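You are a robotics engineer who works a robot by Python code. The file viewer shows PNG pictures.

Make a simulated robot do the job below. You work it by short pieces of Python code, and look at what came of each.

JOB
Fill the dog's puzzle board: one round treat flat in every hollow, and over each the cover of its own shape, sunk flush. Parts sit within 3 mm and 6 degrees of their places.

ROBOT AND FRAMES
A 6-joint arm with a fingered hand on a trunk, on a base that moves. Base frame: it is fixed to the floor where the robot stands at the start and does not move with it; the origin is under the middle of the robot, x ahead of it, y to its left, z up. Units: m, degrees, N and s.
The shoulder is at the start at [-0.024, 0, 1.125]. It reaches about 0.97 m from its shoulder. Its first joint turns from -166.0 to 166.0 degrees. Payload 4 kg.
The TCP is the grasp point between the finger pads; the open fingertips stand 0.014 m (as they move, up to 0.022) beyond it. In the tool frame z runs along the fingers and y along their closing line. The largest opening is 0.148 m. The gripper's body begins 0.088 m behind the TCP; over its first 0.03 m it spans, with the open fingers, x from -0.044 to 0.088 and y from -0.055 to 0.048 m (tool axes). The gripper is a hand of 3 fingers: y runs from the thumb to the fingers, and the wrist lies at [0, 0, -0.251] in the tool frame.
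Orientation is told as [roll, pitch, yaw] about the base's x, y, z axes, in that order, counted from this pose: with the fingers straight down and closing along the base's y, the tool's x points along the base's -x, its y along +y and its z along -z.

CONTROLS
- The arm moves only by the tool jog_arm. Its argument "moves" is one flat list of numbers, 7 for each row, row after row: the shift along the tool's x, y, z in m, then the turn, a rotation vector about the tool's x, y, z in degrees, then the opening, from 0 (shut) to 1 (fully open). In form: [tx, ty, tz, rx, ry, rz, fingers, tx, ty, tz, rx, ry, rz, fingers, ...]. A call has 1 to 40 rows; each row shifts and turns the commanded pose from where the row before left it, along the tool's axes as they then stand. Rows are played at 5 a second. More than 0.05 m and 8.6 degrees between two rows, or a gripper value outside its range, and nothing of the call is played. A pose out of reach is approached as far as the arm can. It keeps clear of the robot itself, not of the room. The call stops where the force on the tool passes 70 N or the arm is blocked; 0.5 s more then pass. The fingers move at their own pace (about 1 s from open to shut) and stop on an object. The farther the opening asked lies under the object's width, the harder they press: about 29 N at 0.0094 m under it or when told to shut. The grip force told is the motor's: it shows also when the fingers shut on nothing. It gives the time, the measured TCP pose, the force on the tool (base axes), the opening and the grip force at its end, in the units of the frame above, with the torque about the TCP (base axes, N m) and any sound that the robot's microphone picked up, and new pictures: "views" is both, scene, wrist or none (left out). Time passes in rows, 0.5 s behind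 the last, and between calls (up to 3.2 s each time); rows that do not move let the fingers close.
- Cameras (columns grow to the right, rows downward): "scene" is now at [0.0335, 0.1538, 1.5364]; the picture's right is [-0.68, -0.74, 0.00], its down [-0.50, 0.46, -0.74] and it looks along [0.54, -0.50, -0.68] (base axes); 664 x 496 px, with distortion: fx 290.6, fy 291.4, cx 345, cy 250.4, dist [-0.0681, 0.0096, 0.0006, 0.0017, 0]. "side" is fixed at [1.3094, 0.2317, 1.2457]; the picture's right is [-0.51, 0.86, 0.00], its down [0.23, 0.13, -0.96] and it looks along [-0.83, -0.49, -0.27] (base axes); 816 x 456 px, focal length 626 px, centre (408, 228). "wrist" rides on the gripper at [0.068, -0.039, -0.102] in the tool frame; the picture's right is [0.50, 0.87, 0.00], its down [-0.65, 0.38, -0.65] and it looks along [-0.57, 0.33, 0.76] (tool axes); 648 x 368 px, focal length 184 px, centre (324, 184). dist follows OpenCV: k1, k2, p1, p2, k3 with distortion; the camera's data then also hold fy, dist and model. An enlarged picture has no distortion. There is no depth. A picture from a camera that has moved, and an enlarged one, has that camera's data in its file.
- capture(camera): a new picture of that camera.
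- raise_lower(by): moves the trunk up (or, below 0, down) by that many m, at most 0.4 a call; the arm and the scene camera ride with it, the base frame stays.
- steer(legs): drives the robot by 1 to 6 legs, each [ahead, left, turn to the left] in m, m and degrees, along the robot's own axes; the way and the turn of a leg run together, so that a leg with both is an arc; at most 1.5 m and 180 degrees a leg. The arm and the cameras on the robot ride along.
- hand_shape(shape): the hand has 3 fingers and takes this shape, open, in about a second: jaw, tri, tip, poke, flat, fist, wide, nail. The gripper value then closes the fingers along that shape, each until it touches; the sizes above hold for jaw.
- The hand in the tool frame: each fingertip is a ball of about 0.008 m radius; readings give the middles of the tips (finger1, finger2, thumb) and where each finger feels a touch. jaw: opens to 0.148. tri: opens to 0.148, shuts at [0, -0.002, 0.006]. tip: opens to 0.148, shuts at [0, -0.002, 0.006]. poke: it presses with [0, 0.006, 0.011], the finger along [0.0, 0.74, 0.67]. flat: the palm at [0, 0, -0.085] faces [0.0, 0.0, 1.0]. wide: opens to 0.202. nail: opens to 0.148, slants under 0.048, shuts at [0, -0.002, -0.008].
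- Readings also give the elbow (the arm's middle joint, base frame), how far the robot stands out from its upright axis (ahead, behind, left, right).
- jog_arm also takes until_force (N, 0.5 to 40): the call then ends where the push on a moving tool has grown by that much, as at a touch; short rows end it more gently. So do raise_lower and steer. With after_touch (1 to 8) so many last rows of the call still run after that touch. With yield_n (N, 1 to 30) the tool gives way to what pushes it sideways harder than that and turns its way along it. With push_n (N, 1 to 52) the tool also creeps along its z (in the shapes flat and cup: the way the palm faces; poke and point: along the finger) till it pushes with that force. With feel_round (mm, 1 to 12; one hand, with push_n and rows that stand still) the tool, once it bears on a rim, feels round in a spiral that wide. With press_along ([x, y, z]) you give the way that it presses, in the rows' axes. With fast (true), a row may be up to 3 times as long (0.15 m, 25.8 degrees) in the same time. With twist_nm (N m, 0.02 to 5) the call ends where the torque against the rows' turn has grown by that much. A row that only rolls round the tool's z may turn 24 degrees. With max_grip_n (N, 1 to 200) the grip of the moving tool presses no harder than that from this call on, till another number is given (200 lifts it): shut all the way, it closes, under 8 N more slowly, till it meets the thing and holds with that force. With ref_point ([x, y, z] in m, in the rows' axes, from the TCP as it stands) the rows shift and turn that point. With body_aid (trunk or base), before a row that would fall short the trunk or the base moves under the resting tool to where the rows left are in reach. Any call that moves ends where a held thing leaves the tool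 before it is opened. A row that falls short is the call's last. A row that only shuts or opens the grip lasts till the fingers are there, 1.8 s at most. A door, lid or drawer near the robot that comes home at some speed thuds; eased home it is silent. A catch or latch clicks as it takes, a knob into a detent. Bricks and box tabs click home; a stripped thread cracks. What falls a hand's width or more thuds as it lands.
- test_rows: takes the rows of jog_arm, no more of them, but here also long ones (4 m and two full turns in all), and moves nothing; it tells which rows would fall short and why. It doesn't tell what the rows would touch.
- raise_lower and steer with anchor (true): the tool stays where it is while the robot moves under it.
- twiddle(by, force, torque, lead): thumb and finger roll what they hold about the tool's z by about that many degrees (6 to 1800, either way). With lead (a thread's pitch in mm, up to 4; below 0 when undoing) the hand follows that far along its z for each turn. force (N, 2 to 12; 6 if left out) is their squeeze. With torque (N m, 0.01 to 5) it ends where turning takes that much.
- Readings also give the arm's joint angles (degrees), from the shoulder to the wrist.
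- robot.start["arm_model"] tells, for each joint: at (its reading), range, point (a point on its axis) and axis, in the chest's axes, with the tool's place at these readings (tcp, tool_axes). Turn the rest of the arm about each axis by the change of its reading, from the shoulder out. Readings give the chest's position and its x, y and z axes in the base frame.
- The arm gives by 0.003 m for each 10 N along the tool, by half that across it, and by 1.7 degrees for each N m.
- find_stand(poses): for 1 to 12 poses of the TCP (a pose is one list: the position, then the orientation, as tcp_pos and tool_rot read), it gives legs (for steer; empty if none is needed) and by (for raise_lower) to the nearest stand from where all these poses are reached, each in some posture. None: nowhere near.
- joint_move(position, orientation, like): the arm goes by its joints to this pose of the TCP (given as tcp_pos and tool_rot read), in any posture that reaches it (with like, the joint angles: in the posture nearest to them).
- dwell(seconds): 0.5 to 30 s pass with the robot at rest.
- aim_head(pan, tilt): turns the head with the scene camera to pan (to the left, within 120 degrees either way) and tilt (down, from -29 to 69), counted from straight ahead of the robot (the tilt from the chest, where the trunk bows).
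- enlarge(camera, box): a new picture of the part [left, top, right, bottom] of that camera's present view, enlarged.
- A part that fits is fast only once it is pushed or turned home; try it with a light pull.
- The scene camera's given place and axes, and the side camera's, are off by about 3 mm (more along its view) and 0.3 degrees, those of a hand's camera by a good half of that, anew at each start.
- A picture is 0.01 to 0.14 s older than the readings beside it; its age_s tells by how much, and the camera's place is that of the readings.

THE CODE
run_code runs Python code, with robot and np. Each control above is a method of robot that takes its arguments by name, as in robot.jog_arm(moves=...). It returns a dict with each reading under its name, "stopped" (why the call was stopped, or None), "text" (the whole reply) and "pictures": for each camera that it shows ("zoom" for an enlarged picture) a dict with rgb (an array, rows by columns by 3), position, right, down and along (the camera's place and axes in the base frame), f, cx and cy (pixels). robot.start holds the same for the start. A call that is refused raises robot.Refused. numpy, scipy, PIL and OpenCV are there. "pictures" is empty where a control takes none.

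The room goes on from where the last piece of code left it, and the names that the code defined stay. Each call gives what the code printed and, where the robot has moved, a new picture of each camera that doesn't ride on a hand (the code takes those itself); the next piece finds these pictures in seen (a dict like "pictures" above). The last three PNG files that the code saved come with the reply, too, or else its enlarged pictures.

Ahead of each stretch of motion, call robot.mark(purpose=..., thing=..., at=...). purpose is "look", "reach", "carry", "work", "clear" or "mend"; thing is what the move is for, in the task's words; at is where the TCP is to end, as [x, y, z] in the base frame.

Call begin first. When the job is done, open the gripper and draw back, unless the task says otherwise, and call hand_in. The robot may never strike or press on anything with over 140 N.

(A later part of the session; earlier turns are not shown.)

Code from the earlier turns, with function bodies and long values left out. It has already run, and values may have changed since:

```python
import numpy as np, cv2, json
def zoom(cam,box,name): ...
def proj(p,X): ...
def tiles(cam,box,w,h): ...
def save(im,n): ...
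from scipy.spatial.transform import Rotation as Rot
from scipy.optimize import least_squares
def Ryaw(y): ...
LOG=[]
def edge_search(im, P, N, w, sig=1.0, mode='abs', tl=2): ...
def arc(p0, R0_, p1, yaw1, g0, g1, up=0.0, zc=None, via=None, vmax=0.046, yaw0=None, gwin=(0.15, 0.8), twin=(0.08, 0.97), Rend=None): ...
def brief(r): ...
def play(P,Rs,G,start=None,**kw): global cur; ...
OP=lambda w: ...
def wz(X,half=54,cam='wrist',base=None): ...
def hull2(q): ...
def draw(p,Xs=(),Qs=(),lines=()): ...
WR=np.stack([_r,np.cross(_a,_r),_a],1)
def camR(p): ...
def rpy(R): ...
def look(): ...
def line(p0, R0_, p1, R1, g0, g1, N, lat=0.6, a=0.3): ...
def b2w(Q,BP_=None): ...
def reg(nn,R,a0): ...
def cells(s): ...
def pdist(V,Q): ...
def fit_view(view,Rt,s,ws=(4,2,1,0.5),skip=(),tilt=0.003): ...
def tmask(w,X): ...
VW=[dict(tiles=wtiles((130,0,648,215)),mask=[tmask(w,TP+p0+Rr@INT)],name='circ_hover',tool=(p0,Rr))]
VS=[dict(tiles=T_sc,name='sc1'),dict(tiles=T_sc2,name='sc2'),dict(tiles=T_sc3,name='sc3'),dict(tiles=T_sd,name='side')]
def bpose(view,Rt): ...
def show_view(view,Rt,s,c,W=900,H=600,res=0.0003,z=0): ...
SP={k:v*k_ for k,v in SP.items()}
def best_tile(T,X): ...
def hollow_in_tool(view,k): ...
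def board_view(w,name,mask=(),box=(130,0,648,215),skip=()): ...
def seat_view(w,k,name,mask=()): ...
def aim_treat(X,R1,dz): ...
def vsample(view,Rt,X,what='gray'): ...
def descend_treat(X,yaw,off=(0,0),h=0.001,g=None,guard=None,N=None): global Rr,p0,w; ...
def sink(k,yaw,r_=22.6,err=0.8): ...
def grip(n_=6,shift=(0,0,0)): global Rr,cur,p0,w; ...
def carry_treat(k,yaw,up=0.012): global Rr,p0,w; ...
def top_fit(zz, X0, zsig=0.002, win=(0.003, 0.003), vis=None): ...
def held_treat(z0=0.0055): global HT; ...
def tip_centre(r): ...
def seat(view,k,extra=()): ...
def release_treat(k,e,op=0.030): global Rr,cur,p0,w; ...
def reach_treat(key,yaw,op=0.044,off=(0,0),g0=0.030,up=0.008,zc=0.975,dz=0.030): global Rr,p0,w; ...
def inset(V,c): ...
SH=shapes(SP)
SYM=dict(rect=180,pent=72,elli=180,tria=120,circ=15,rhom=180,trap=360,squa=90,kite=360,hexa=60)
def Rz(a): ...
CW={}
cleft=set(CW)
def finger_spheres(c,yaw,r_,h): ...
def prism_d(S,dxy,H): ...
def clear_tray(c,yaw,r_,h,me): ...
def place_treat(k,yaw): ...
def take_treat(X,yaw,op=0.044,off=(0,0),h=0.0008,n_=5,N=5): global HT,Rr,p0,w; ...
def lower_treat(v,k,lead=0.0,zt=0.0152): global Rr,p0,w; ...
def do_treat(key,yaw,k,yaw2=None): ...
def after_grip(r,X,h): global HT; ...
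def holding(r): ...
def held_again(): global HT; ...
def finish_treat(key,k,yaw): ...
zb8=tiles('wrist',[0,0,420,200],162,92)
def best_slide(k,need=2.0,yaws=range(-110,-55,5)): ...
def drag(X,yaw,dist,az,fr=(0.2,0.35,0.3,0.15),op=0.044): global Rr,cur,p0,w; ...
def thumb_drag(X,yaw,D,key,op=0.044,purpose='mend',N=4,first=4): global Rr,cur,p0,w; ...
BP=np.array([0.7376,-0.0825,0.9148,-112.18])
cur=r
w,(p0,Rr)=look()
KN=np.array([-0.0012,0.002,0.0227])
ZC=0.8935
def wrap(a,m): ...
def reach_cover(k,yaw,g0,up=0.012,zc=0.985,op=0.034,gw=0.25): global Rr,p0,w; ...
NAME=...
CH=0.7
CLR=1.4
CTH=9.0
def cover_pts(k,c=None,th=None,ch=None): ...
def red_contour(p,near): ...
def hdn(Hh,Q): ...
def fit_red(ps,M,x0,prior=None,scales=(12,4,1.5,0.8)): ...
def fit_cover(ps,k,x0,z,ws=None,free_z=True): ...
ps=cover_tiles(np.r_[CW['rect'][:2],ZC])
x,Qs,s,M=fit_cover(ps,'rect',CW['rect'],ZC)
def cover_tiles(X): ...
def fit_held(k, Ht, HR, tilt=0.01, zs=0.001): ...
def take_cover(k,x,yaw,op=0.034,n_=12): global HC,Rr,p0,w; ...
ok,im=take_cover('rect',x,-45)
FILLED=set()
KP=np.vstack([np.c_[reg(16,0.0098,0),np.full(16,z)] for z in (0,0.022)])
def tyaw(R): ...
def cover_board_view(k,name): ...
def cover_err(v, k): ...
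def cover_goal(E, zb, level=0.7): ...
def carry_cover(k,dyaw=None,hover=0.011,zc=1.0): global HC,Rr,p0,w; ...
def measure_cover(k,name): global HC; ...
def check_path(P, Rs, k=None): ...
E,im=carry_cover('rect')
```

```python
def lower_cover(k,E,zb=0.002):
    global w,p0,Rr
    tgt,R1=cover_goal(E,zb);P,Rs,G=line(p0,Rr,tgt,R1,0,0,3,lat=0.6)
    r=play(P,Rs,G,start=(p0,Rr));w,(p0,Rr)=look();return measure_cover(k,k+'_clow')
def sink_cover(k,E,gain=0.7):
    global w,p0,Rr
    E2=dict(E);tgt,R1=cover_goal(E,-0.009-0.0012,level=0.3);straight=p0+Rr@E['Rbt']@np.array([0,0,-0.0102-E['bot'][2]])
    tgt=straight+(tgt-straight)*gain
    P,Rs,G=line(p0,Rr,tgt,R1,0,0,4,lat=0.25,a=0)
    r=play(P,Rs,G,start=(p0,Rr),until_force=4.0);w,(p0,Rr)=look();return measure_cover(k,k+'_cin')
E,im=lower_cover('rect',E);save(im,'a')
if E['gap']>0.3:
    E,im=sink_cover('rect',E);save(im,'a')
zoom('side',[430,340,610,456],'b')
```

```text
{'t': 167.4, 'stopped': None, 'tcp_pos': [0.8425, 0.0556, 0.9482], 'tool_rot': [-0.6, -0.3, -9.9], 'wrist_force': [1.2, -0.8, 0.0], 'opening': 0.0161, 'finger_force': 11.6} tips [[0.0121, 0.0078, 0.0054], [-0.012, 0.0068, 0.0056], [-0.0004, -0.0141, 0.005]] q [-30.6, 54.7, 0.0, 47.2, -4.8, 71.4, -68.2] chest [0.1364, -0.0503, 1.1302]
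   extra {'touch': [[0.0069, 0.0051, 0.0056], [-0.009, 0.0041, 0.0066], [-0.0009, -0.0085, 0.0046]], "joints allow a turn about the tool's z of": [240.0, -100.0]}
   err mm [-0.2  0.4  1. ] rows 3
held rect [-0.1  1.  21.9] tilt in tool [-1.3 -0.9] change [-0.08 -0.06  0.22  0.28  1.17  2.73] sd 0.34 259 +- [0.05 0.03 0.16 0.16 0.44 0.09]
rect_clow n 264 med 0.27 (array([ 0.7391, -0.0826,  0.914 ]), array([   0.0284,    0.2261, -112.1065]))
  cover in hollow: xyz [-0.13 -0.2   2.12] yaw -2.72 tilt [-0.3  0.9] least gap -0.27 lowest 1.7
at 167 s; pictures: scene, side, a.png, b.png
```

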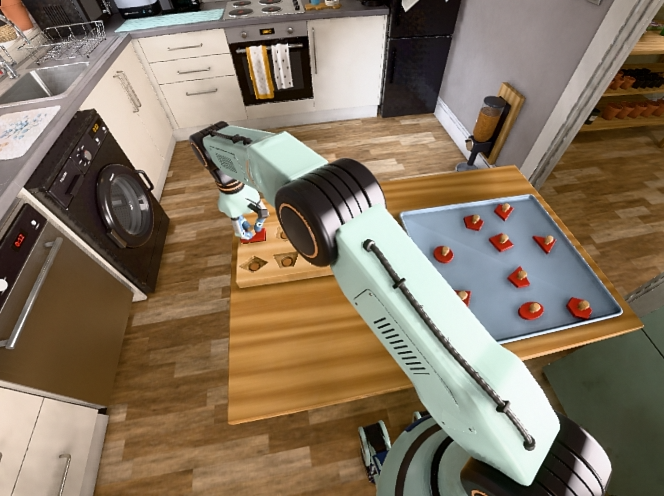

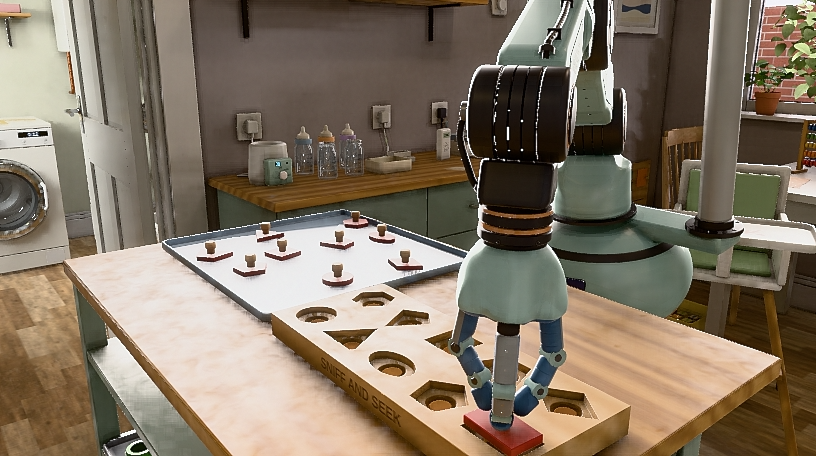

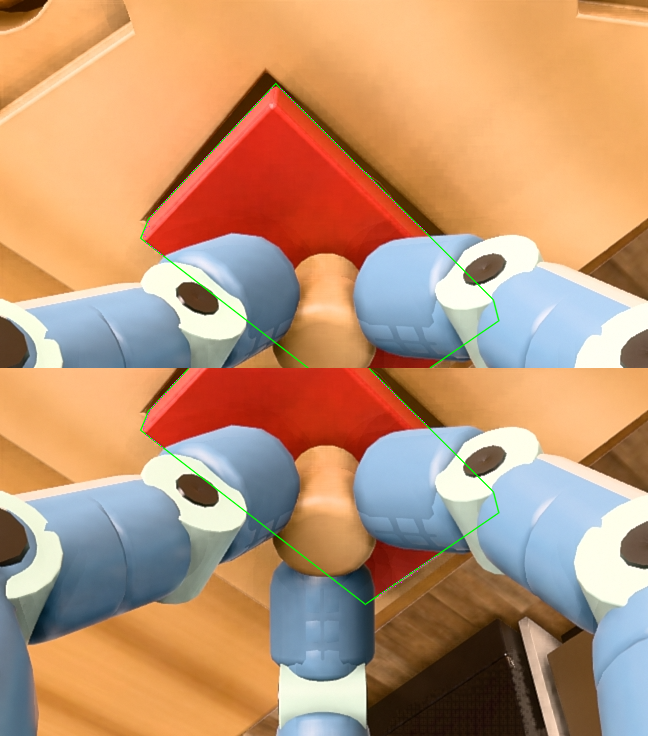

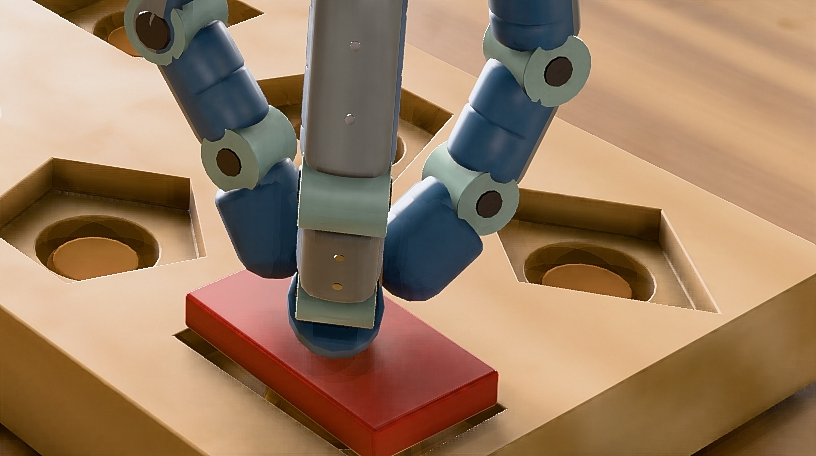

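```python
w,(p0,Rr)=look();E,im=measure_cover('rect','rect_clow2');print(p0,rpy(Rr))
w,(p0,Rr)=look();E,im=measure_cover('rect','rect_clow3');print(p0,rpy(Rr));save(im,'a')
```

```text
held rect [-0.1  1.  21.8] tilt in tool [-1.5 -0.9] change [ 0.02 -0.02 -0.08 -0.01  0.24 -0.01] sd 0.36 258 +- [0.05 0.03 0.17 0.17 0.47 0.09]
rect_clow2 n 265 med 0.29 (array([ 0.7391, -0.0826,  0.914 ]), array([   0.0239,    0.2215, -112.1067]))
  cover in hollow: xyz [-0.11 -0.25  2.21] yaw -2.71 tilt [-0.3  1.2] least gap -0.31 lowest 1.7
[0.8436 0.0556 0.9477] [-0.7104 -0.4182 -9.8989]
held rect [-0.1  1.  21.8] tilt in tool [-1.6 -0.9] change [-0.    0.   -0.   -0.01  0.03 -0.01] sd 0.34 259 +- [0.05 0.03 0.15 0.16 0.43 0.09]
rect_clow3 n 267 med 0.3 (array([ 0.7391, -0.0826,  0.914 ]), array([   0.0261,    0.2231, -112.1087]))
  cover in hollow: xyz [-0.11 -0.26  2.21] yaw -2.7 tilt [-0.3  1.2] least gap -0.31 lowest 1.6
[0.8436 0.0556 0.9477] [-0.7104 -0.4182 -9.8989]
at 167 s; pictures: a.png
```

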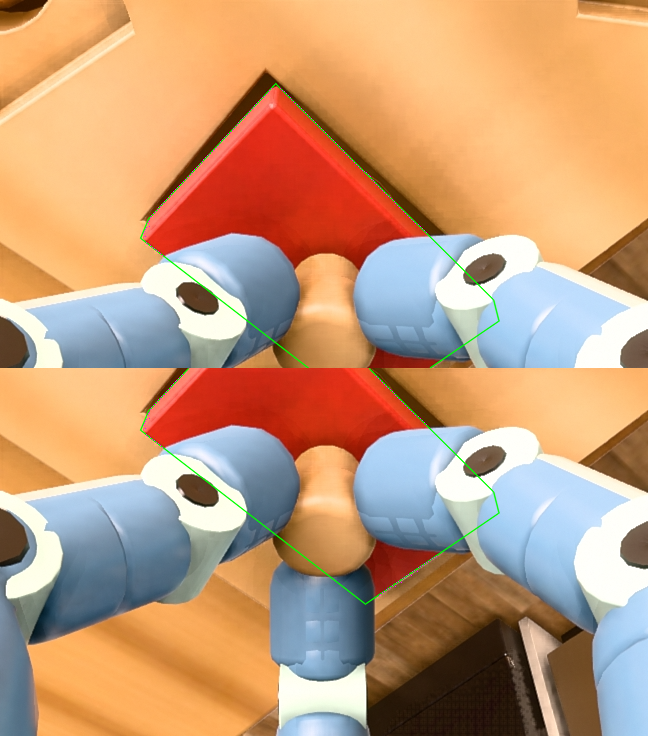

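```python
def sink_cover(k,E,gain=0.7,f=4.0):
    global w,p0,Rr
    tgt,R1=cover_goal(E,E['bot'][2],level=0.3);down=Rr@E['Rbt']@np.array([0,0,-1.]);a=p0+(tgt-p0)*gain
    d0=max(E['low']*1e-3-0.0012,0);D=E['bot'][2]+0.0102
    P=np.array([a+down*d for d in [d0]+list(np.linspace(d0,D,5)[1:])]);Rs=[R1]*5;G=np.zeros(5)
    r=play(P,Rs,G,start=(p0,Rr),until_force=f);w,(p0,Rr)=look();return measure_cover(k,k+'_cin')
E,im=sink_cover('rect',E);save(im,'a')
zoom('side',[430,340,610,456],'b')
```

```text
{'t': 168.7, 'stopped': None, 'tcp_pos': [0.8415, 0.0575, 0.9368], 'tool_rot': [-0.5, -0.5, -7.1], 'wrist_force': [-0.9, 0.1, 3.8], 'opening': 0.0162, 'finger_force': 11.8} tips [[0.0114, 0.0068, 0.0057], [-0.012, 0.0068, 0.0056], [-0.0004, -0.0141, 0.005]] q [-30.5, 55.3, 0.0, 48.0, -4.8, 70.0, -70.9] chest [0.136, -0.0503, 1.1303]
   extra {'touch': [[0.0069, 0.0045, 0.0056], [-0.0081, 0.0042, 0.0069], [0.0001, -0.0091, 0.0054]], "joints allow a turn about the tool's z of": [240.0, -100.0]}
   err mm [-2.2  2.   1.5] rows 5
held rect [-2.5  2.4 23.8] tilt in tool [-0.1 -1.8] change [-2.43  1.44  1.98 -0.94 -1.47 -1.1 ] sd 0.57 239 +- [0.11 0.05 0.32 0.39 0.92 0.18]
rect_cin n 246 med 0.27 (array([ 0.7377, -0.0818,  0.9136]), array([  -0.0501,    0.2473, -112.0876]))
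  cover in hollow: xyz [ -2.34   1.66 -10.76] yaw 1.21 tilt [ 1. -0.] least gap -1.31 lowest -11.3
at 169 s; pictures: scene, side, a.png, b.png
```

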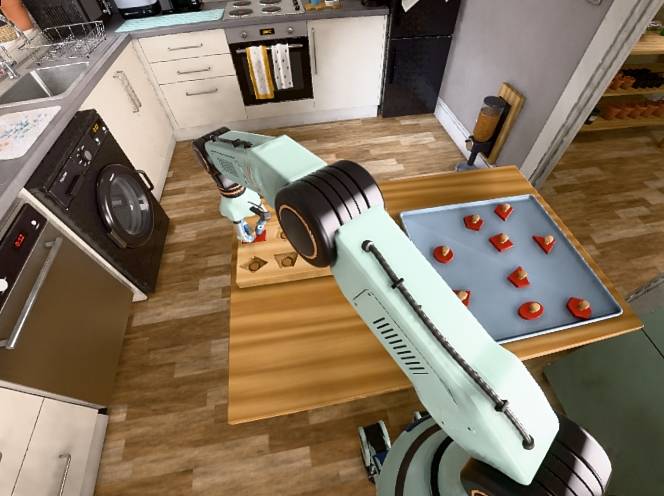

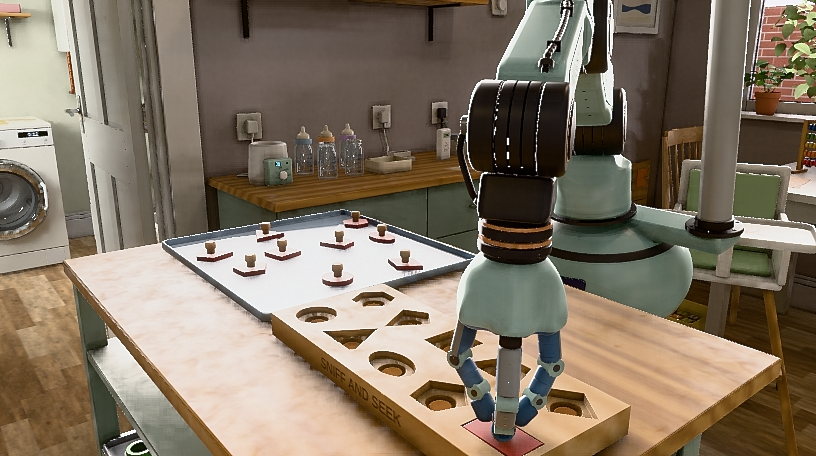

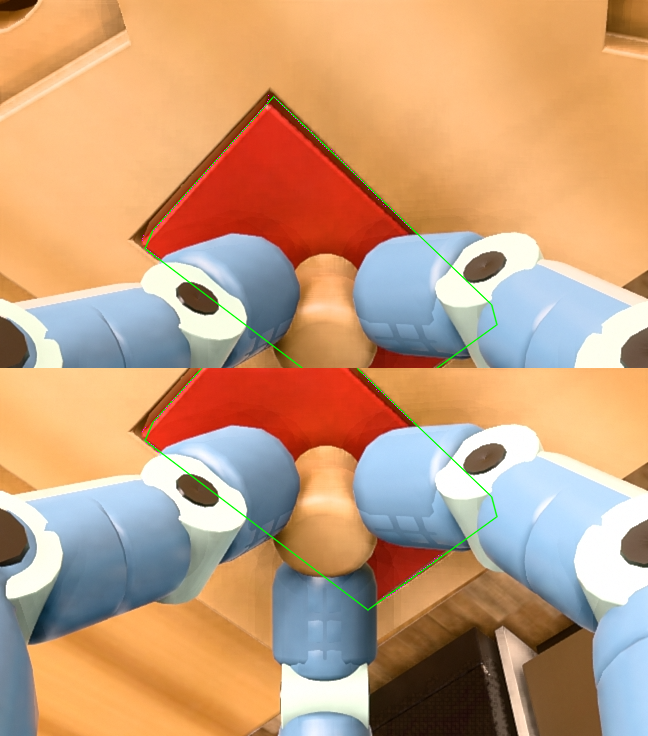

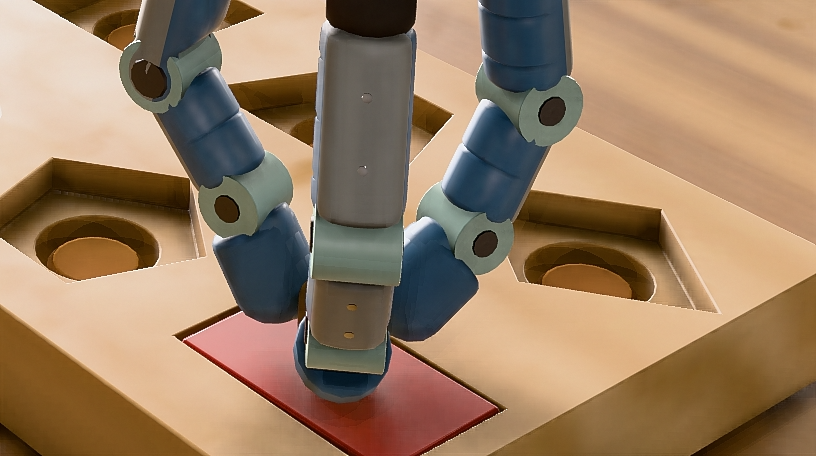

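```python
def sink_cover(k,E,gain=0.7,f=4.0):
    global w,p0,Rr
    tgt,R1=cover_goal(E,E['bot'][2],level=0.3);down=Rr@E['Rbt']@np.array([0,0,-1.]);a=p0+(tgt-p0)*gain
    d0=max(E['low']*1e-3-0.0012,0);D=E['bot'][2]+0.0102
    P=np.array([a+down*d for d in [d0]+list(np.linspace(d0,D,5)[1:])]);Rs=[R1]*5;G=np.zeros(5)
    r=play(P,Rs,G,start=(p0,Rr),until_force=f);w,(p0,Rr)=look()
    v=cover_board_view(k,k+'_cin');ht=hollow_in_tool(v,k);proud=(ht[2]-HC[0][2])*1e3;print('  hand says: cover top above board by',round(proud,1),'mm; offset',np.round((HC[0]-ht)[:2]*1e3,1))
    return proud
def seated(view,k,ps):
    # top face of a sunk cover in the board's frame
    V=inset(SH[k],CLR+0.25)/1000;V=np.c_[V,np.full(len(V),-0.0003)];c=np.r_[cells(SP)[k]/1000,0];Rb,tb=view['Rt'];p=ps[0]
    M=lambda x:((V@Rz(x[2]*1e3).T+c+[x[0],x[1],x[3]])@Rb.T+tb)@camR(p).T+p['position']
    x,Qs,s=fit_red(ps,M,np.zeros(4),prior=lambda x:np.array([x[3]/0.001]),scales=(5,2,1));print('  seated',k,'x,y,yaw,z',np.round(x*1e3,1),'sd',round(np.std(s.fun),2),len(s.fun))
    return draw(ps[-1],[M(x)])
def release_cover(k,op=0.034):
    global cur,w,p0,Rr
    robot.mark(purpose='clear',thing=NAME[k]+' cover',at=[float(x) for x in p0])
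    r=robot.jog_arm(moves=[0,0,0,0,0,0,OP(op)]);cur=r;LOG.append(r);brief(r);w,(p0,Rr)=look()
    v=cover_board_view(k,k+'_crel');FILLED.add(k);cleft.discard(k)
    return seated(v,k,cover_tiles(p0+Rr@HC[0]))
def reach_cover(k,yaw,g0=0.034,up=0.020,zc=0.985,op=0.034):
    global w,p0,Rr
    tgt=np.r_[CW[k][:2],ZC]-Ryaw(yaw)@KN+[0,0,0.025];print('finger room',clear_tray(CW[k][:2],yaw,25.5,16,k))
    robot.mark(purpose='reach',thing=NAME[k]+' cover',at=[tgt[0],tgt[1],tgt[2]-0.025])
    P,Rs,G=arc(p0,Rr,tgt,yaw,OP(g0),OP(op),up=up,zc=zc,yaw0=tyaw(Rr),twin=(0.08,0.95))
    far=np.linalg.norm(P[:,:2]-P[0,:2],axis=1)>0.012;far&=np.linalg.norm(P[:,:2]-P[-1,:2],axis=1)>0.012;print('lowest on the way',P[far,2].min().round(3))
    r=play(P,Rs,G,start=(p0,Rr));w,(p0,Rr)=look()
    ps=cover_tiles(np.r_[CW[k][:2],ZC])
    x,Qs,s,M=fit_cover(ps,k,CW[k],ZC);print(k,'cover',x,'was',CW[k],'sd',np.round(np.std(s.fun),2),len(s.fun))
    good=np.linalg.norm(x[:2]-CW[k][:2])<0.005 and abs(x[2]-CW[k][2])<4 and len(s.fun)>100 and np.std(s.fun)<0.6
    return x,np.vstack([draw(p,[M],[Q]) for p,Q in zip(ps,Qs)]),good
for k in cleft-{'rect','hexa'}: CW[k][:2]+=[0.0007,0]
save(release_cover('rect'),'a')
x,im,good=reach_cover('pent',-30);save(im,'b')
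if good: ok,im=take_cover('pent',x,-30,n_=10);save(im,'b')
zoom('side',[440,380,576,456],'c')
```

```text
{'t': 169.7, 'stopped': None, 'tcp_pos': [0.8407, 0.058, 0.9345], 'tool_rot': [-0.5, -0.4, -7.1], 'wrist_force': [-0.4, -1.4, 0.2], 'opening': 0.0358, 'finger_force': 0.0} tips [[0.0214, 0.0128, 0.0048], [-0.0217, 0.0122, 0.0064], [0.0004, -0.0244, 0.0057]] q [-30.5, 55.4, 0.0, 48.0, -4.8, 69.9, -70.9] chest [0.1363, -0.0503, 1.1302]
   extra {'mean force': [-0.13, 0.19, 2.08], "joints allow a turn about the tool's z of": [240.0, -100.0]}
rect_crel n 241 med 0.27 (array([ 0.7377, -0.0822,  0.9135]), array([  -0.1164,    0.322 , -112.1139]))
  seated rect x,y,yaw,z [ 0.2 -2.1  1.1  1.9] sd 0.94 291
finger room (np.float64(26.9), 'wall')
lowest on the way 0.955
{'t': 173.8, 'stopped': None, 'tcp_pos': [0.5721, -0.5096, 0.9415], 'tool_rot': [-0.1, 0.0, -29.6], 'wrist_force': [-0.8, 0.6, -0.7], 'opening': 0.0354, 'finger_force': 0.0} tips [[0.0211, 0.0128, 0.0042], [-0.0217, 0.0122, 0.0064], [0.0004, -0.0244, 0.0057]] q [28.5, 40.0, 0.0, 77.3, 4.4, 56.1, -111.0] chest [0.1364, -0.0502, 1.1302]
   extra {"joints allow a turn about the tool's z of": [280.0, -60.0]}
   err mm [ 0.7 -0.2  0.3] rows 18
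pent cover [ 0.5735 -0.5071 39.8749  0.894 ] was [ 0.5735 -0.5083 39.6772] sd 0.5 359
{'t': 176.2, 'stopped': None, 'tcp_pos': [0.5709, -0.5093, 0.9172], 'tool_rot': [-0.1, 0.0, -29.6], 'wrist_force': [0.1, -0.5, 1.2], 'opening': 0.0146, 'finger_force': 10.3} tips [[0.0134, 0.0084, 0.0042], [-0.0131, 0.0062, 0.0063], [-0.0006, -0.0127, 0.0057]] q [28.4, 41.7, 0.0, 78.4, 4.5, 53.1, -111.1] chest [0.1364, -0.0503, 1.1302]
   extra {'touch': [[0.0091, 0.0051, 0.0067], [-0.0083, 0.0048, 0.0054], [0.0015, -0.0084, 0.006]], "joints allow a turn about the tool's z of": [280.0, -60.0]}
   err mm [-0.5 -1.1  0.5] rows 5
held pent [ 1.3  2.4 21.7] tilt in tool [-0.5 -0.2] change [ 2.51  0.41 -1.   -0.1   0.63 -0.15] sd 0.41 259 +- [0.06 0.04 0.15 0.27 0.24 0.13]
at 176 s; pictures: scene, side, a.png, b.png, c.png
```

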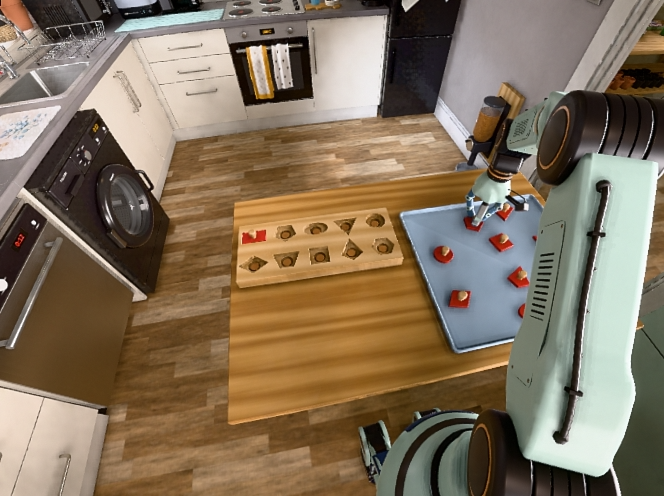

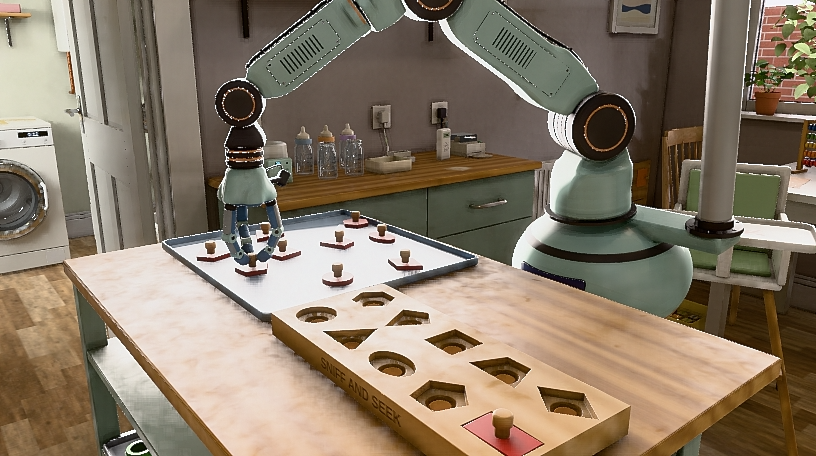

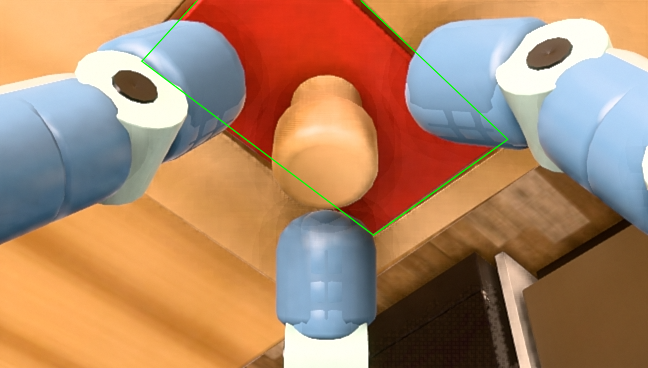

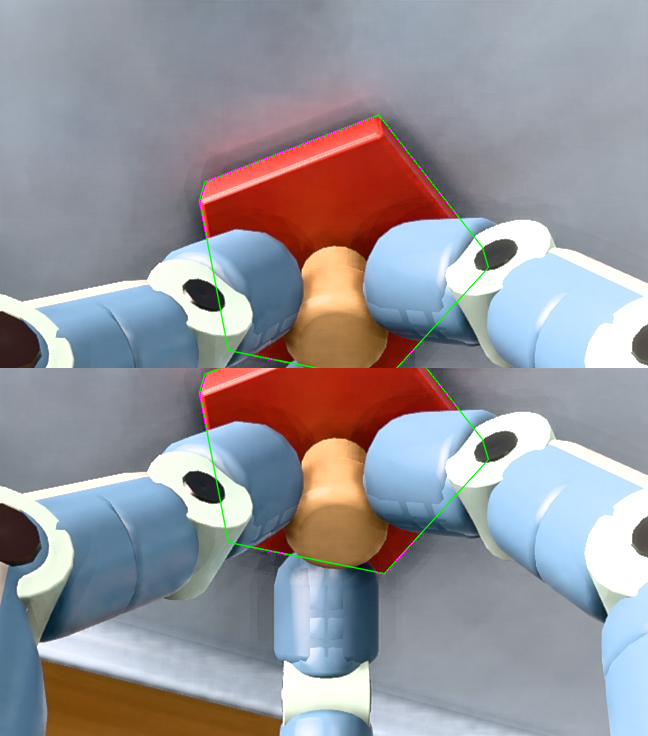

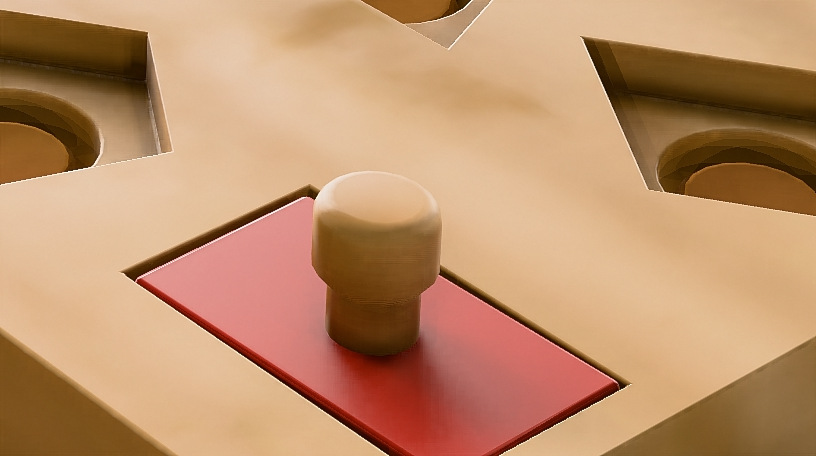

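```python
def place_cover(k,dyaw=None):
    global E
    E,im=carry_cover(k,dyaw);save(im,'a')
    if E is None: return False
    E,im=lower_cover(k,E);save(im,'a')
    if np.hypot(*E['bot'][:2])>0.0016 or abs(E['dy'])>4 or E['low']<0.3: print('check');return False
    proud=sink_cover(k,E)
    if abs(proud)>1.2: print('NOT sunk');save(cover_tiles(p0+Rr@HC[0])[0]['rgb'],'a');return False
    release_cover(k);save(wz(p0+Rr@HC[0],half=97,base=w)['rgb'],'a');return True
def seated(view,k,ps): return None
def side_at(k,name='c',half=68):
    X=b2w(cells(SP)[k]/1000)[0]+[0,0,0.005];save(wz(X,half=half,cam='side')['rgb'],name)
done=place_cover('pent');side_at('pent')
```

```text
room over knobs 9
{'t': 179.9, 'stopped': None, 'tcp_pos': [0.8117, -0.0255, 0.9594], 'tool_rot': [0.2, -0.1, -38.1], 'wrist_force': [-0.6, -0.2, -0.5], 'opening': 0.0152, 'finger_force': 9.7} tips [[0.0134, 0.0084, 0.0042], [-0.0119, 0.007, 0.005], [0.0001, -0.0137, 0.0051]] q [-23.6, 45.0, 0.0, 63.8, -3.3, 64.0, -47.0] chest [0.1364, -0.0503, 1.1302]
   extra {'touch': [[0.0091, 0.0053, 0.0049], [-0.0081, 0.005, 0.0046], [0.001, -0.0069, 0.0051]], "joints allow a turn about the tool's z of": [220.0, -120.0]}
   err mm [ 1.1 -1.1  2.9] rows 16
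held pent [ 1.   2.9 22.1] tilt in tool [ 0.4 -0.8] change [-0.26  0.51  0.39 -0.63 -0.93  0.06] sd 0.48 251 +- [0.09 0.06 0.21 0.41 0.4  0.19]
pent_chover n 419 med 0.46 (array([ 0.7379, -0.082 ,  0.9137]), array([   0.1529,    0.2758, -112.2512]))
  cover in hollow: xyz [ 0.47  1.86 12.93] yaw -0.25 tilt [ 0.6 -0.5] least gap -0.53 lowest 12.6
{'t': 180.9, 'stopped': None, 'tcp_pos': [0.8111, -0.0233, 0.9477], 'tool_rot': [-0.2, -0.1, -38.2], 'wrist_force': [0.6, -0.6, -0.6], 'opening': 0.0152, 'finger_force': 10.1} tips [[0.0134, 0.0084, 0.0042], [-0.0119, 0.007, 0.005], [0.0001, -0.0137, 0.0051]] q [-23.7, 45.9, 0.0, 64.1, -3.7, 63.1, -46.5] chest [0.1363, -0.0503, 1.1302]
   extra {'touch': [[0.0091, 0.0058, 0.0043], [-0.0076, 0.0044, 0.0044], [0.0006, -0.0068, 0.0051]], "joints allow a turn about the tool's z of": [220.0, -120.0]}
   err mm [0.6 1.  0.4] rows 3
held pent [ 1.1  2.9 22. ] tilt in tool [ 0.4 -0.6] change [ 0.03 -0.03 -0.07  0.2   0.02  0.03] sd 0.42 242 +- [0.07 0.05 0.18 0.35 0.33 0.15]
pent_clow n 395 med 0.42 (array([ 0.7375, -0.0824,  0.9152]), array([   0.0523,    0.2243, -112.246 ]))
  cover in hollow: xyz [0.39 0.74 1.78] yaw -0.29 tilt [-0.1 -0.4] least gap 0.58 lowest 1.6
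{'t': 182.3, 'stopped': "stopped in row 5: the force on the tool changed by as much as was asked; the commanded pose now lies on the row's line, as far along as the tool got", 'tcp_pos': [0.8109, -0.0238, 0.9448], 'tool_rot': [-0.2, -0.2, -37.7], 'wrist_force': [-0.5, 0.4, 0.0], 'opening': 0.0156, 'finger_force': 10.1} tips [[0.0148, 0.0079, 0.0044], [-0.0119, 0.007, 0.005], [0.0001, -0.0137, 0.0051]] q [-23.7, 46.0, 0.0, 64.5, -3.7, 62.6, -47.0] chest [0.1363, -0.0502, 1.1302]
   extra {'touch': [[0.0102, 0.0054, 0.0051], [-0.007, 0.005, 0.0049], [0.0013, -0.0068, 0.004]], "joints allow a turn about the tool's z of": [220.0, -120.0], 'stopped in row 5': "the force on the tool changed by as much as was asked; the commanded pose now lies on the row's line, as far along as the tool got"}
   err mm [0.7 0.9 8.4] rows 5
pent_cin n 378 med 0.53 (array([ 0.7377, -0.0825,  0.9141]), array([   0.0684,    0.2681, -112.2868]))
  hand says: cover top above board by 7.1 mm; offset [-0.  -0.4]
NOT sunk
at 182 s; pictures: scene, side, a.png, c.png
```

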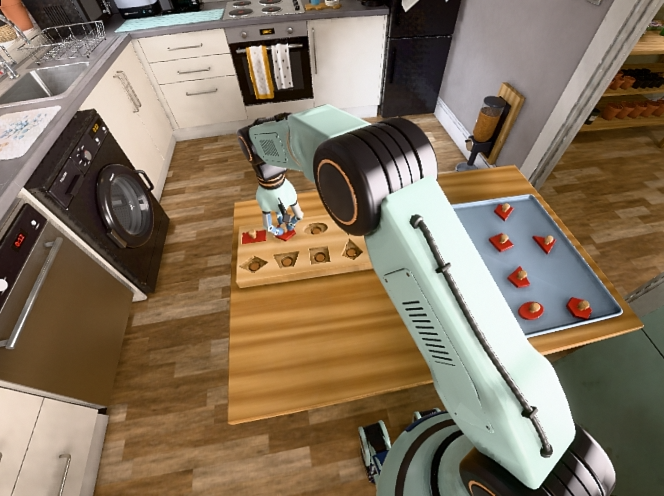

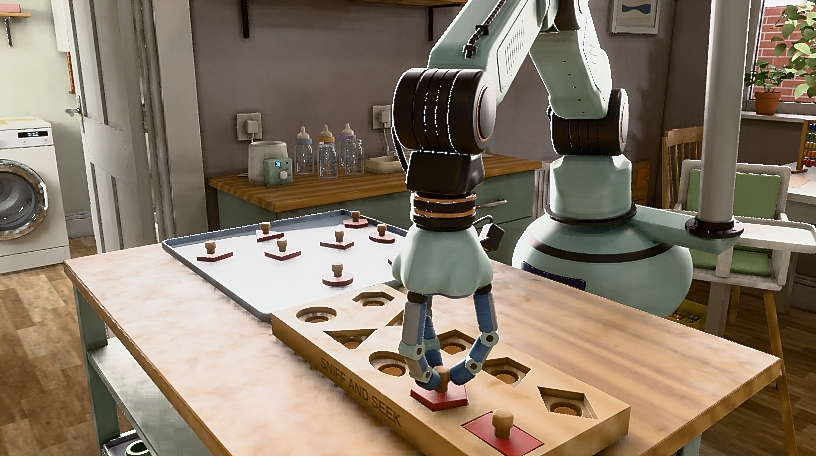

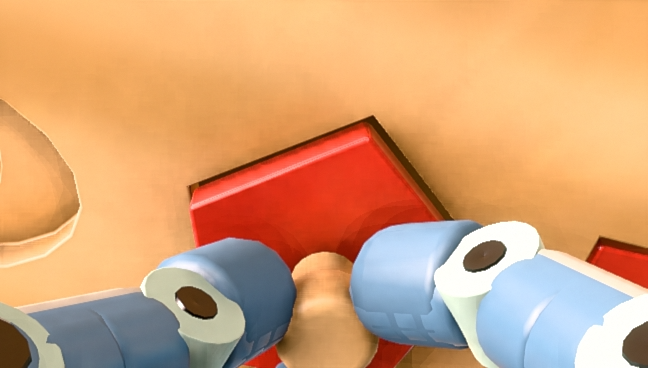

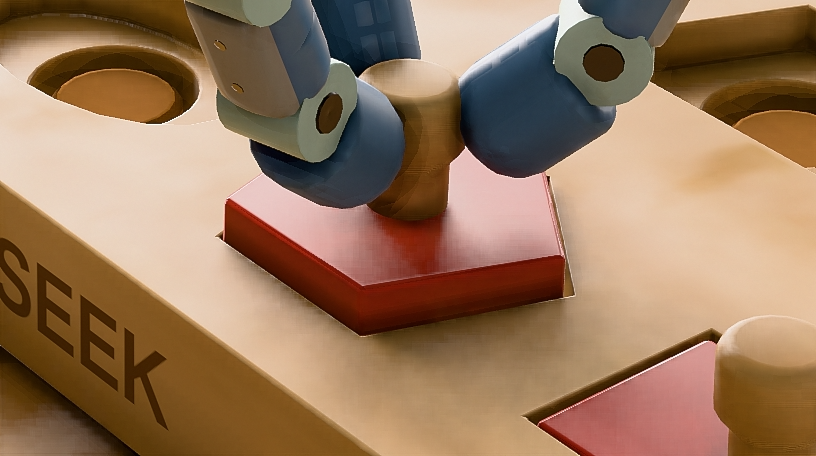

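```python
HC0=HC;v=VW[-1]
t,R,im=fit_held('pent',*HC,tilt=0.06);HC=(t,R);E=cover_err(v,'pent');save(im,'a')
# the same pose drawn into the side view
svs=dict(tiles=tiles('side',[270,285,640,456],136,76),name='side2');svs['Rt'],svs['o'],d,r_=fit_view(svs,VS[3]['Rt'],SP,ws=(1.5,1,.6),skip=['prect','ppent']);print(len(r_),np.median(abs(r_)),bpose(svs,svs['Rt']),bpose(VS[3],VS[3]['Rt']))
def b2cam(view,Xb): p=view['tiles'][0];return (Xb@view['Rt'][0].T+view['Rt'][1])@camR(p).T+p['position']
def cover_in_board(E,k,pts): return (pts+[0,0,0.009])@E['Rel'].T+E['bot']+np.r_[cells(SP)[k]/1000,0]
zs=wz(b2cam(svs,np.r_[cells(SP)['pent']/1000,0.005][None])[0],half=45,cam='side');Pb=cover_in_board(E,'pent',cover_pts('pent'));m=len(Pb)//4
save(draw(zs,lines=[b2cam(svs,Pb[m:2*m]),b2cam(svs,np.c_[(SH['pent']+cells(SP)['pent'])/1000,np.zeros(5)])]),'b')
print(np.round((Pb[2*m:3*m]-np.r_[cells(SP)['pent']/1000,0])*1e3,1),np.round(-pdist(SH['pent'],Pb[2*m:3*m,:2]*1e3-cells(SP)['pent']),1))
```

```text
held pent [ 1.3  2.9 21.8] tilt in tool [ 2.9 -0.6] change [ 0.19 -0.02 -0.25  0.04 -2.5   0.  ] sd 0.47 254 +- [0.08 0.05 0.2  0.42 0.37 0.17]
  cover in hollow: xyz [ 0.42  0.18 -1.59] yaw 0.24 tilt [-0.8 -2.8] least gap 0.89 lowest -3.0
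759 0.4500450024987697 (array([ 0.7362, -0.0833,  0.918 ]), array([   0.0747,   -0.23  , -112.3128])) (array([ 0.7364, -0.0833,  0.9181]), array([   0.0727,   -0.2281, -112.3222]))
[[ 17.9  24.4   0.5]
 [-17.3  24.3   0.1]
 [-28.1  -9.2  -1.7]
 [  0.5 -29.8  -2.4]
 [ 29.   -9.   -1. ]] [1.1 1.4 1.7 1.2 0.9]
at 182 s; pictures: a.png, b.png
```

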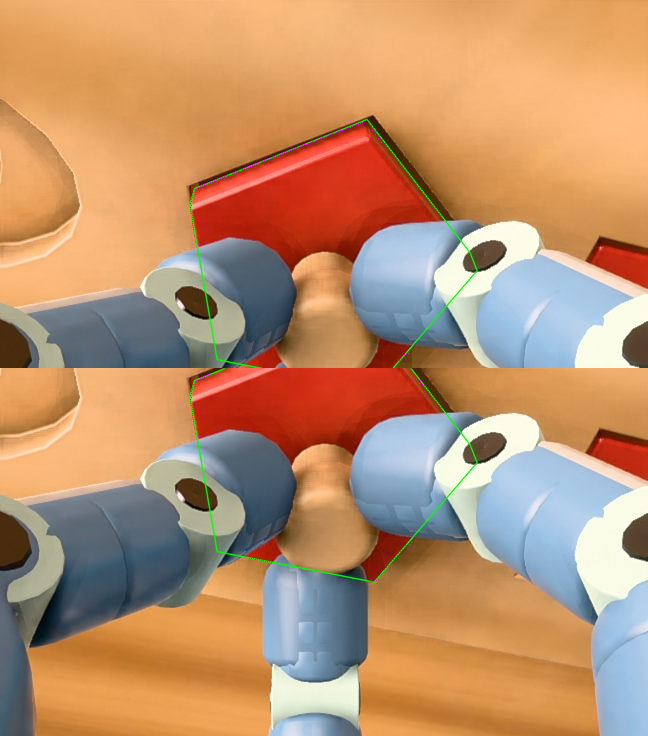

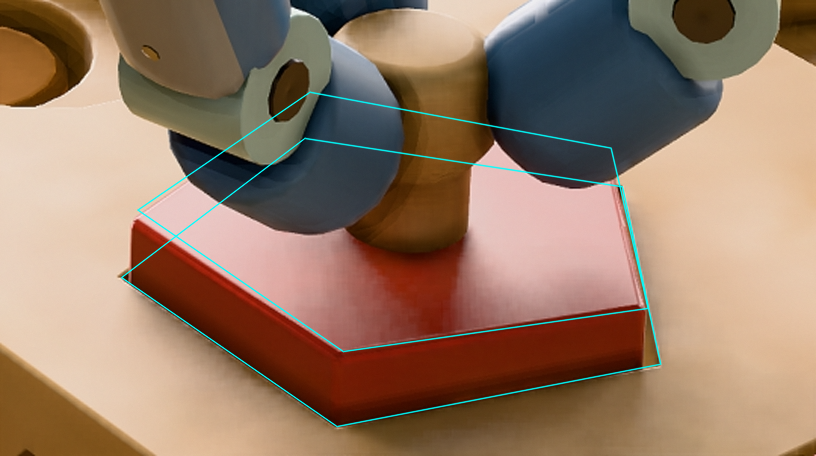

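```python
robot.mark(purpose='mend',thing='pentagon cover',at=[p0[0],p0[1],0.937])
Db=Rr@E['Rbt'];a=p0+Db@np.array([-0.0004,-0.0012,0.0006])
P=np.array([a+Db@np.array([0,0,-d]) for d in (0,0.0023,0.0046,0.0068,0.0088)])
r=play(P,[Rr]*5,np.zeros(5),start=(p0,Rr),until_force=4.0);w,(p0,Rr)=look()
v=cover_board_view('pent','pent_cin2');ht=hollow_in_tool(v,'pent');print('proud',(ht[2]-HC[0][2])*1e3,np.round((HC[0]-ht)[:2]*1e3,1))
save(cover_tiles(p0+Rr@HC[0])[0]['rgb'],'a');side_at('pent',half=45)
```

```text
{'t': 183.6, 'stopped': None, 'tcp_pos': [0.8094, -0.0245, 0.9374], 'tool_rot': [-0.2, -0.4, -37.7], 'wrist_force': [0.1, 0.8, 1.4], 'opening': 0.0159, 'finger_force': 9.3} tips [[0.0145, 0.0078, 0.0057], [-0.0119, 0.007, 0.005], [0.0001, -0.0137, 0.0051]] q [-23.7, 46.4, 0.0, 64.9, -3.8, 61.7, -46.9] chest [0.1363, -0.0503, 1.1303]
   extra {'touch': [[0.009, 0.0054, 0.0048], [-0.0066, 0.0057, 0.0057], [0.0011, -0.0067, 0.0056]], "joints allow a turn about the tool's z of": [220.0, -120.0]}
   err mm [ 0.2 -0.3  1.9] rows 5
pent_cin2 n 367 med 0.51 (array([ 0.7381, -0.0823,  0.9141]), array([   0.179 ,    0.2404, -112.1384]))
proud 0.43844645683795147 [ 0.9 -0.4]
at 184 s; pictures: scene, side, a.png, c.png
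```

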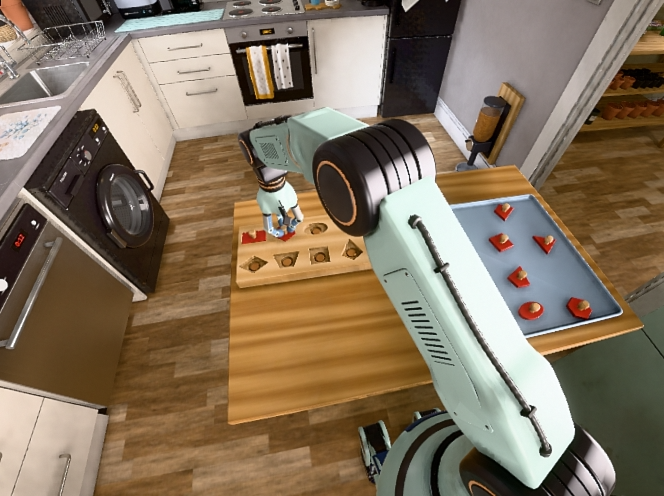

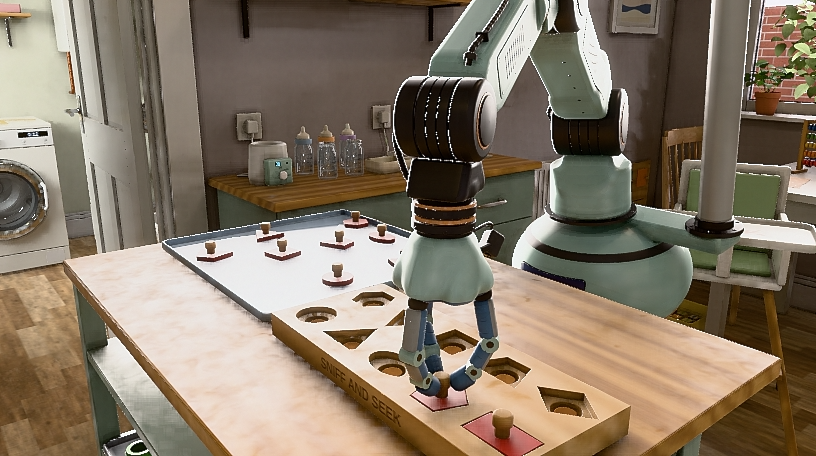

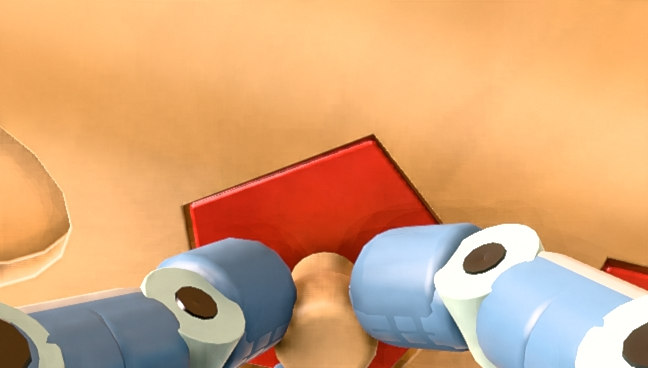

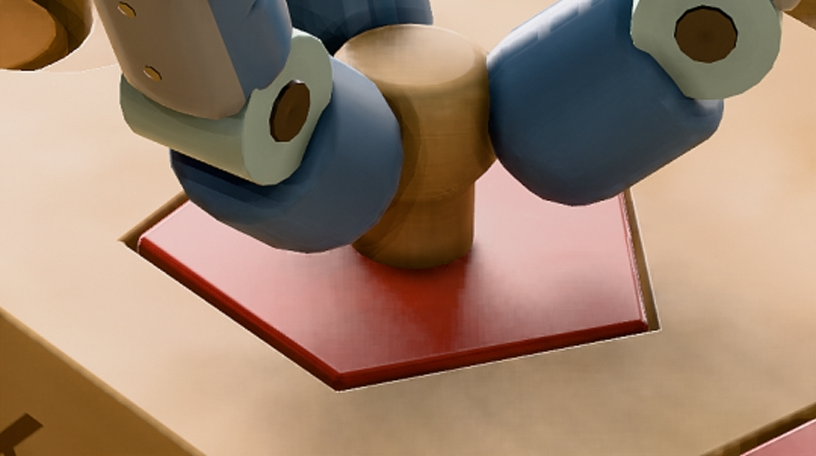

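```python
release_cover('pent');vrel=VW[-1];ps_rel=[wz(p0+Rr@HC[0]+w['down']*dy,half=54,base=w) for dy in (-0.018,0.012)]
x,im,good=reach_cover('elli',-35);save(im,'b')
ps=cover_tiles(np.r_[x[:2],ZC])
def fit_size(pp,k,x0,z,zs=0.0002):
    y,Q2,s2=fit_red(pp,lambda y:cover_pts(k,y[4]*1e3,9.0,y[5]*1e3)@Rz(y[2]*1e3).T+[y[0],y[1],y[3]],[x0[0],x0[1],x0[2]*1e-3,z,0.0014,0.0007],prior=lambda y:np.array([(y[3]-z)/zs,(y[5]-0.0007)/0.00005]),scales=(6,3,1.5,.8));print(k,y*[1,1,1e3,1,1e3,1e3],np.std(s2.fun),len(s2.fun));return y,Q2
y,Q2=fit_size(ps,'elli',x,0.8937)
svs=dict(tiles=tiles('side',[380,365,560,456],136,76),name='side3');svs['Rt']=VS[3]['Rt']
a=show_view(svs,svs['Rt'],SP,(-0.126,0.045),1100,520,0.00015,z=0)
for k in ('rect','pent'):
    V=(inset(SH[k],1.4)+cells(SP)[k])/1000;cv2.polylines(a,[(np.c_[(V[:,0]+0.126)/0.00015+549.5,-(V[:,1]-0.045)/0.00015+259.5]*16).astype(np.int32)],True,(0,255,0),1,cv2.LINE_AA,4)
save(a,'a')
vrel['tiles']=ps_rel+vrel['tiles'];a=show_view(vrel,vrel['Rt'],SP,cells(SP)['pent']/1000,800,800,0.0001,z=0)
V=inset(SH['pent'],1.4);cv2.polylines(a,[(np.c_[V[:,0]/0.1+399.5,-V[:,1]/0.1+399.5]*16).astype(np.int32)],True,(0,255,0),1,cv2.LINE_AA,4);save(a,'c')
```

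```text
{'t': 184.7, 'stopped': None, 'tcp_pos': [0.8093, -0.023, 0.9357], 'tool_rot': [-0.2, -0.4, -37.7], 'wrist_force': [-0.4, 0.1, -0.5], 'opening': 0.0342, 'finger_force': 0.1} tips [[0.0226, 0.0129, 0.0057], [-0.0221, 0.0125, 0.0056], [0.0001, -0.025, 0.0067]] q [-23.8, 46.5, 0.0, 65.0, -3.8, 61.6, -46.9] chest [0.1364, -0.0503, 1.1302]
   extra {'mean force': [0.33, -0.03, 1.26], "joints allow a turn about the tool's z of": [220.0, -120.0]}
pent_crel n 357 med 0.48 (array([ 0.7377, -0.082 ,  0.9138]), array([  -0.005 ,    0.2916, -112.2824]))
finger room (np.float64(24.0), 'kite')
lowest on the way 0.955
{'t': 188.8, 'stopped': None, 'tcp_pos': [0.3019, -0.4206, 0.9422], 'tool_rot': [0.0, 0.1, -34.9], 'wrist_force': [-0.6, 0.2, 0.0], 'opening': 0.0348, 'finger_force': 0.1} tips [[0.0223, 0.0125, 0.0063], [-0.0221, 0.0125, 0.0056], [0.0001, -0.025, 0.0067]] q [50.5, 15.6, 0.0, 126.8, 10.6, 33.2, -134.2] chest [0.1364, -0.0502, 1.1302]
   extra {"joints allow a turn about the tool's z of": [300.0, -30.0]}
   err mm [0.9 0.3 1. ] rows 18
elli cover [ 0.3003 -0.4185 75.9932  0.8951] was [ 0.3031 -0.4199 76.1666] sd 0.46 334
elli [ 0.301  -0.4186 76.0663  0.8939  1.1823  0.7705] 0.45864722158467297 379
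at 189 s; pictures: scene, side, b.png, a.png, c.png
```

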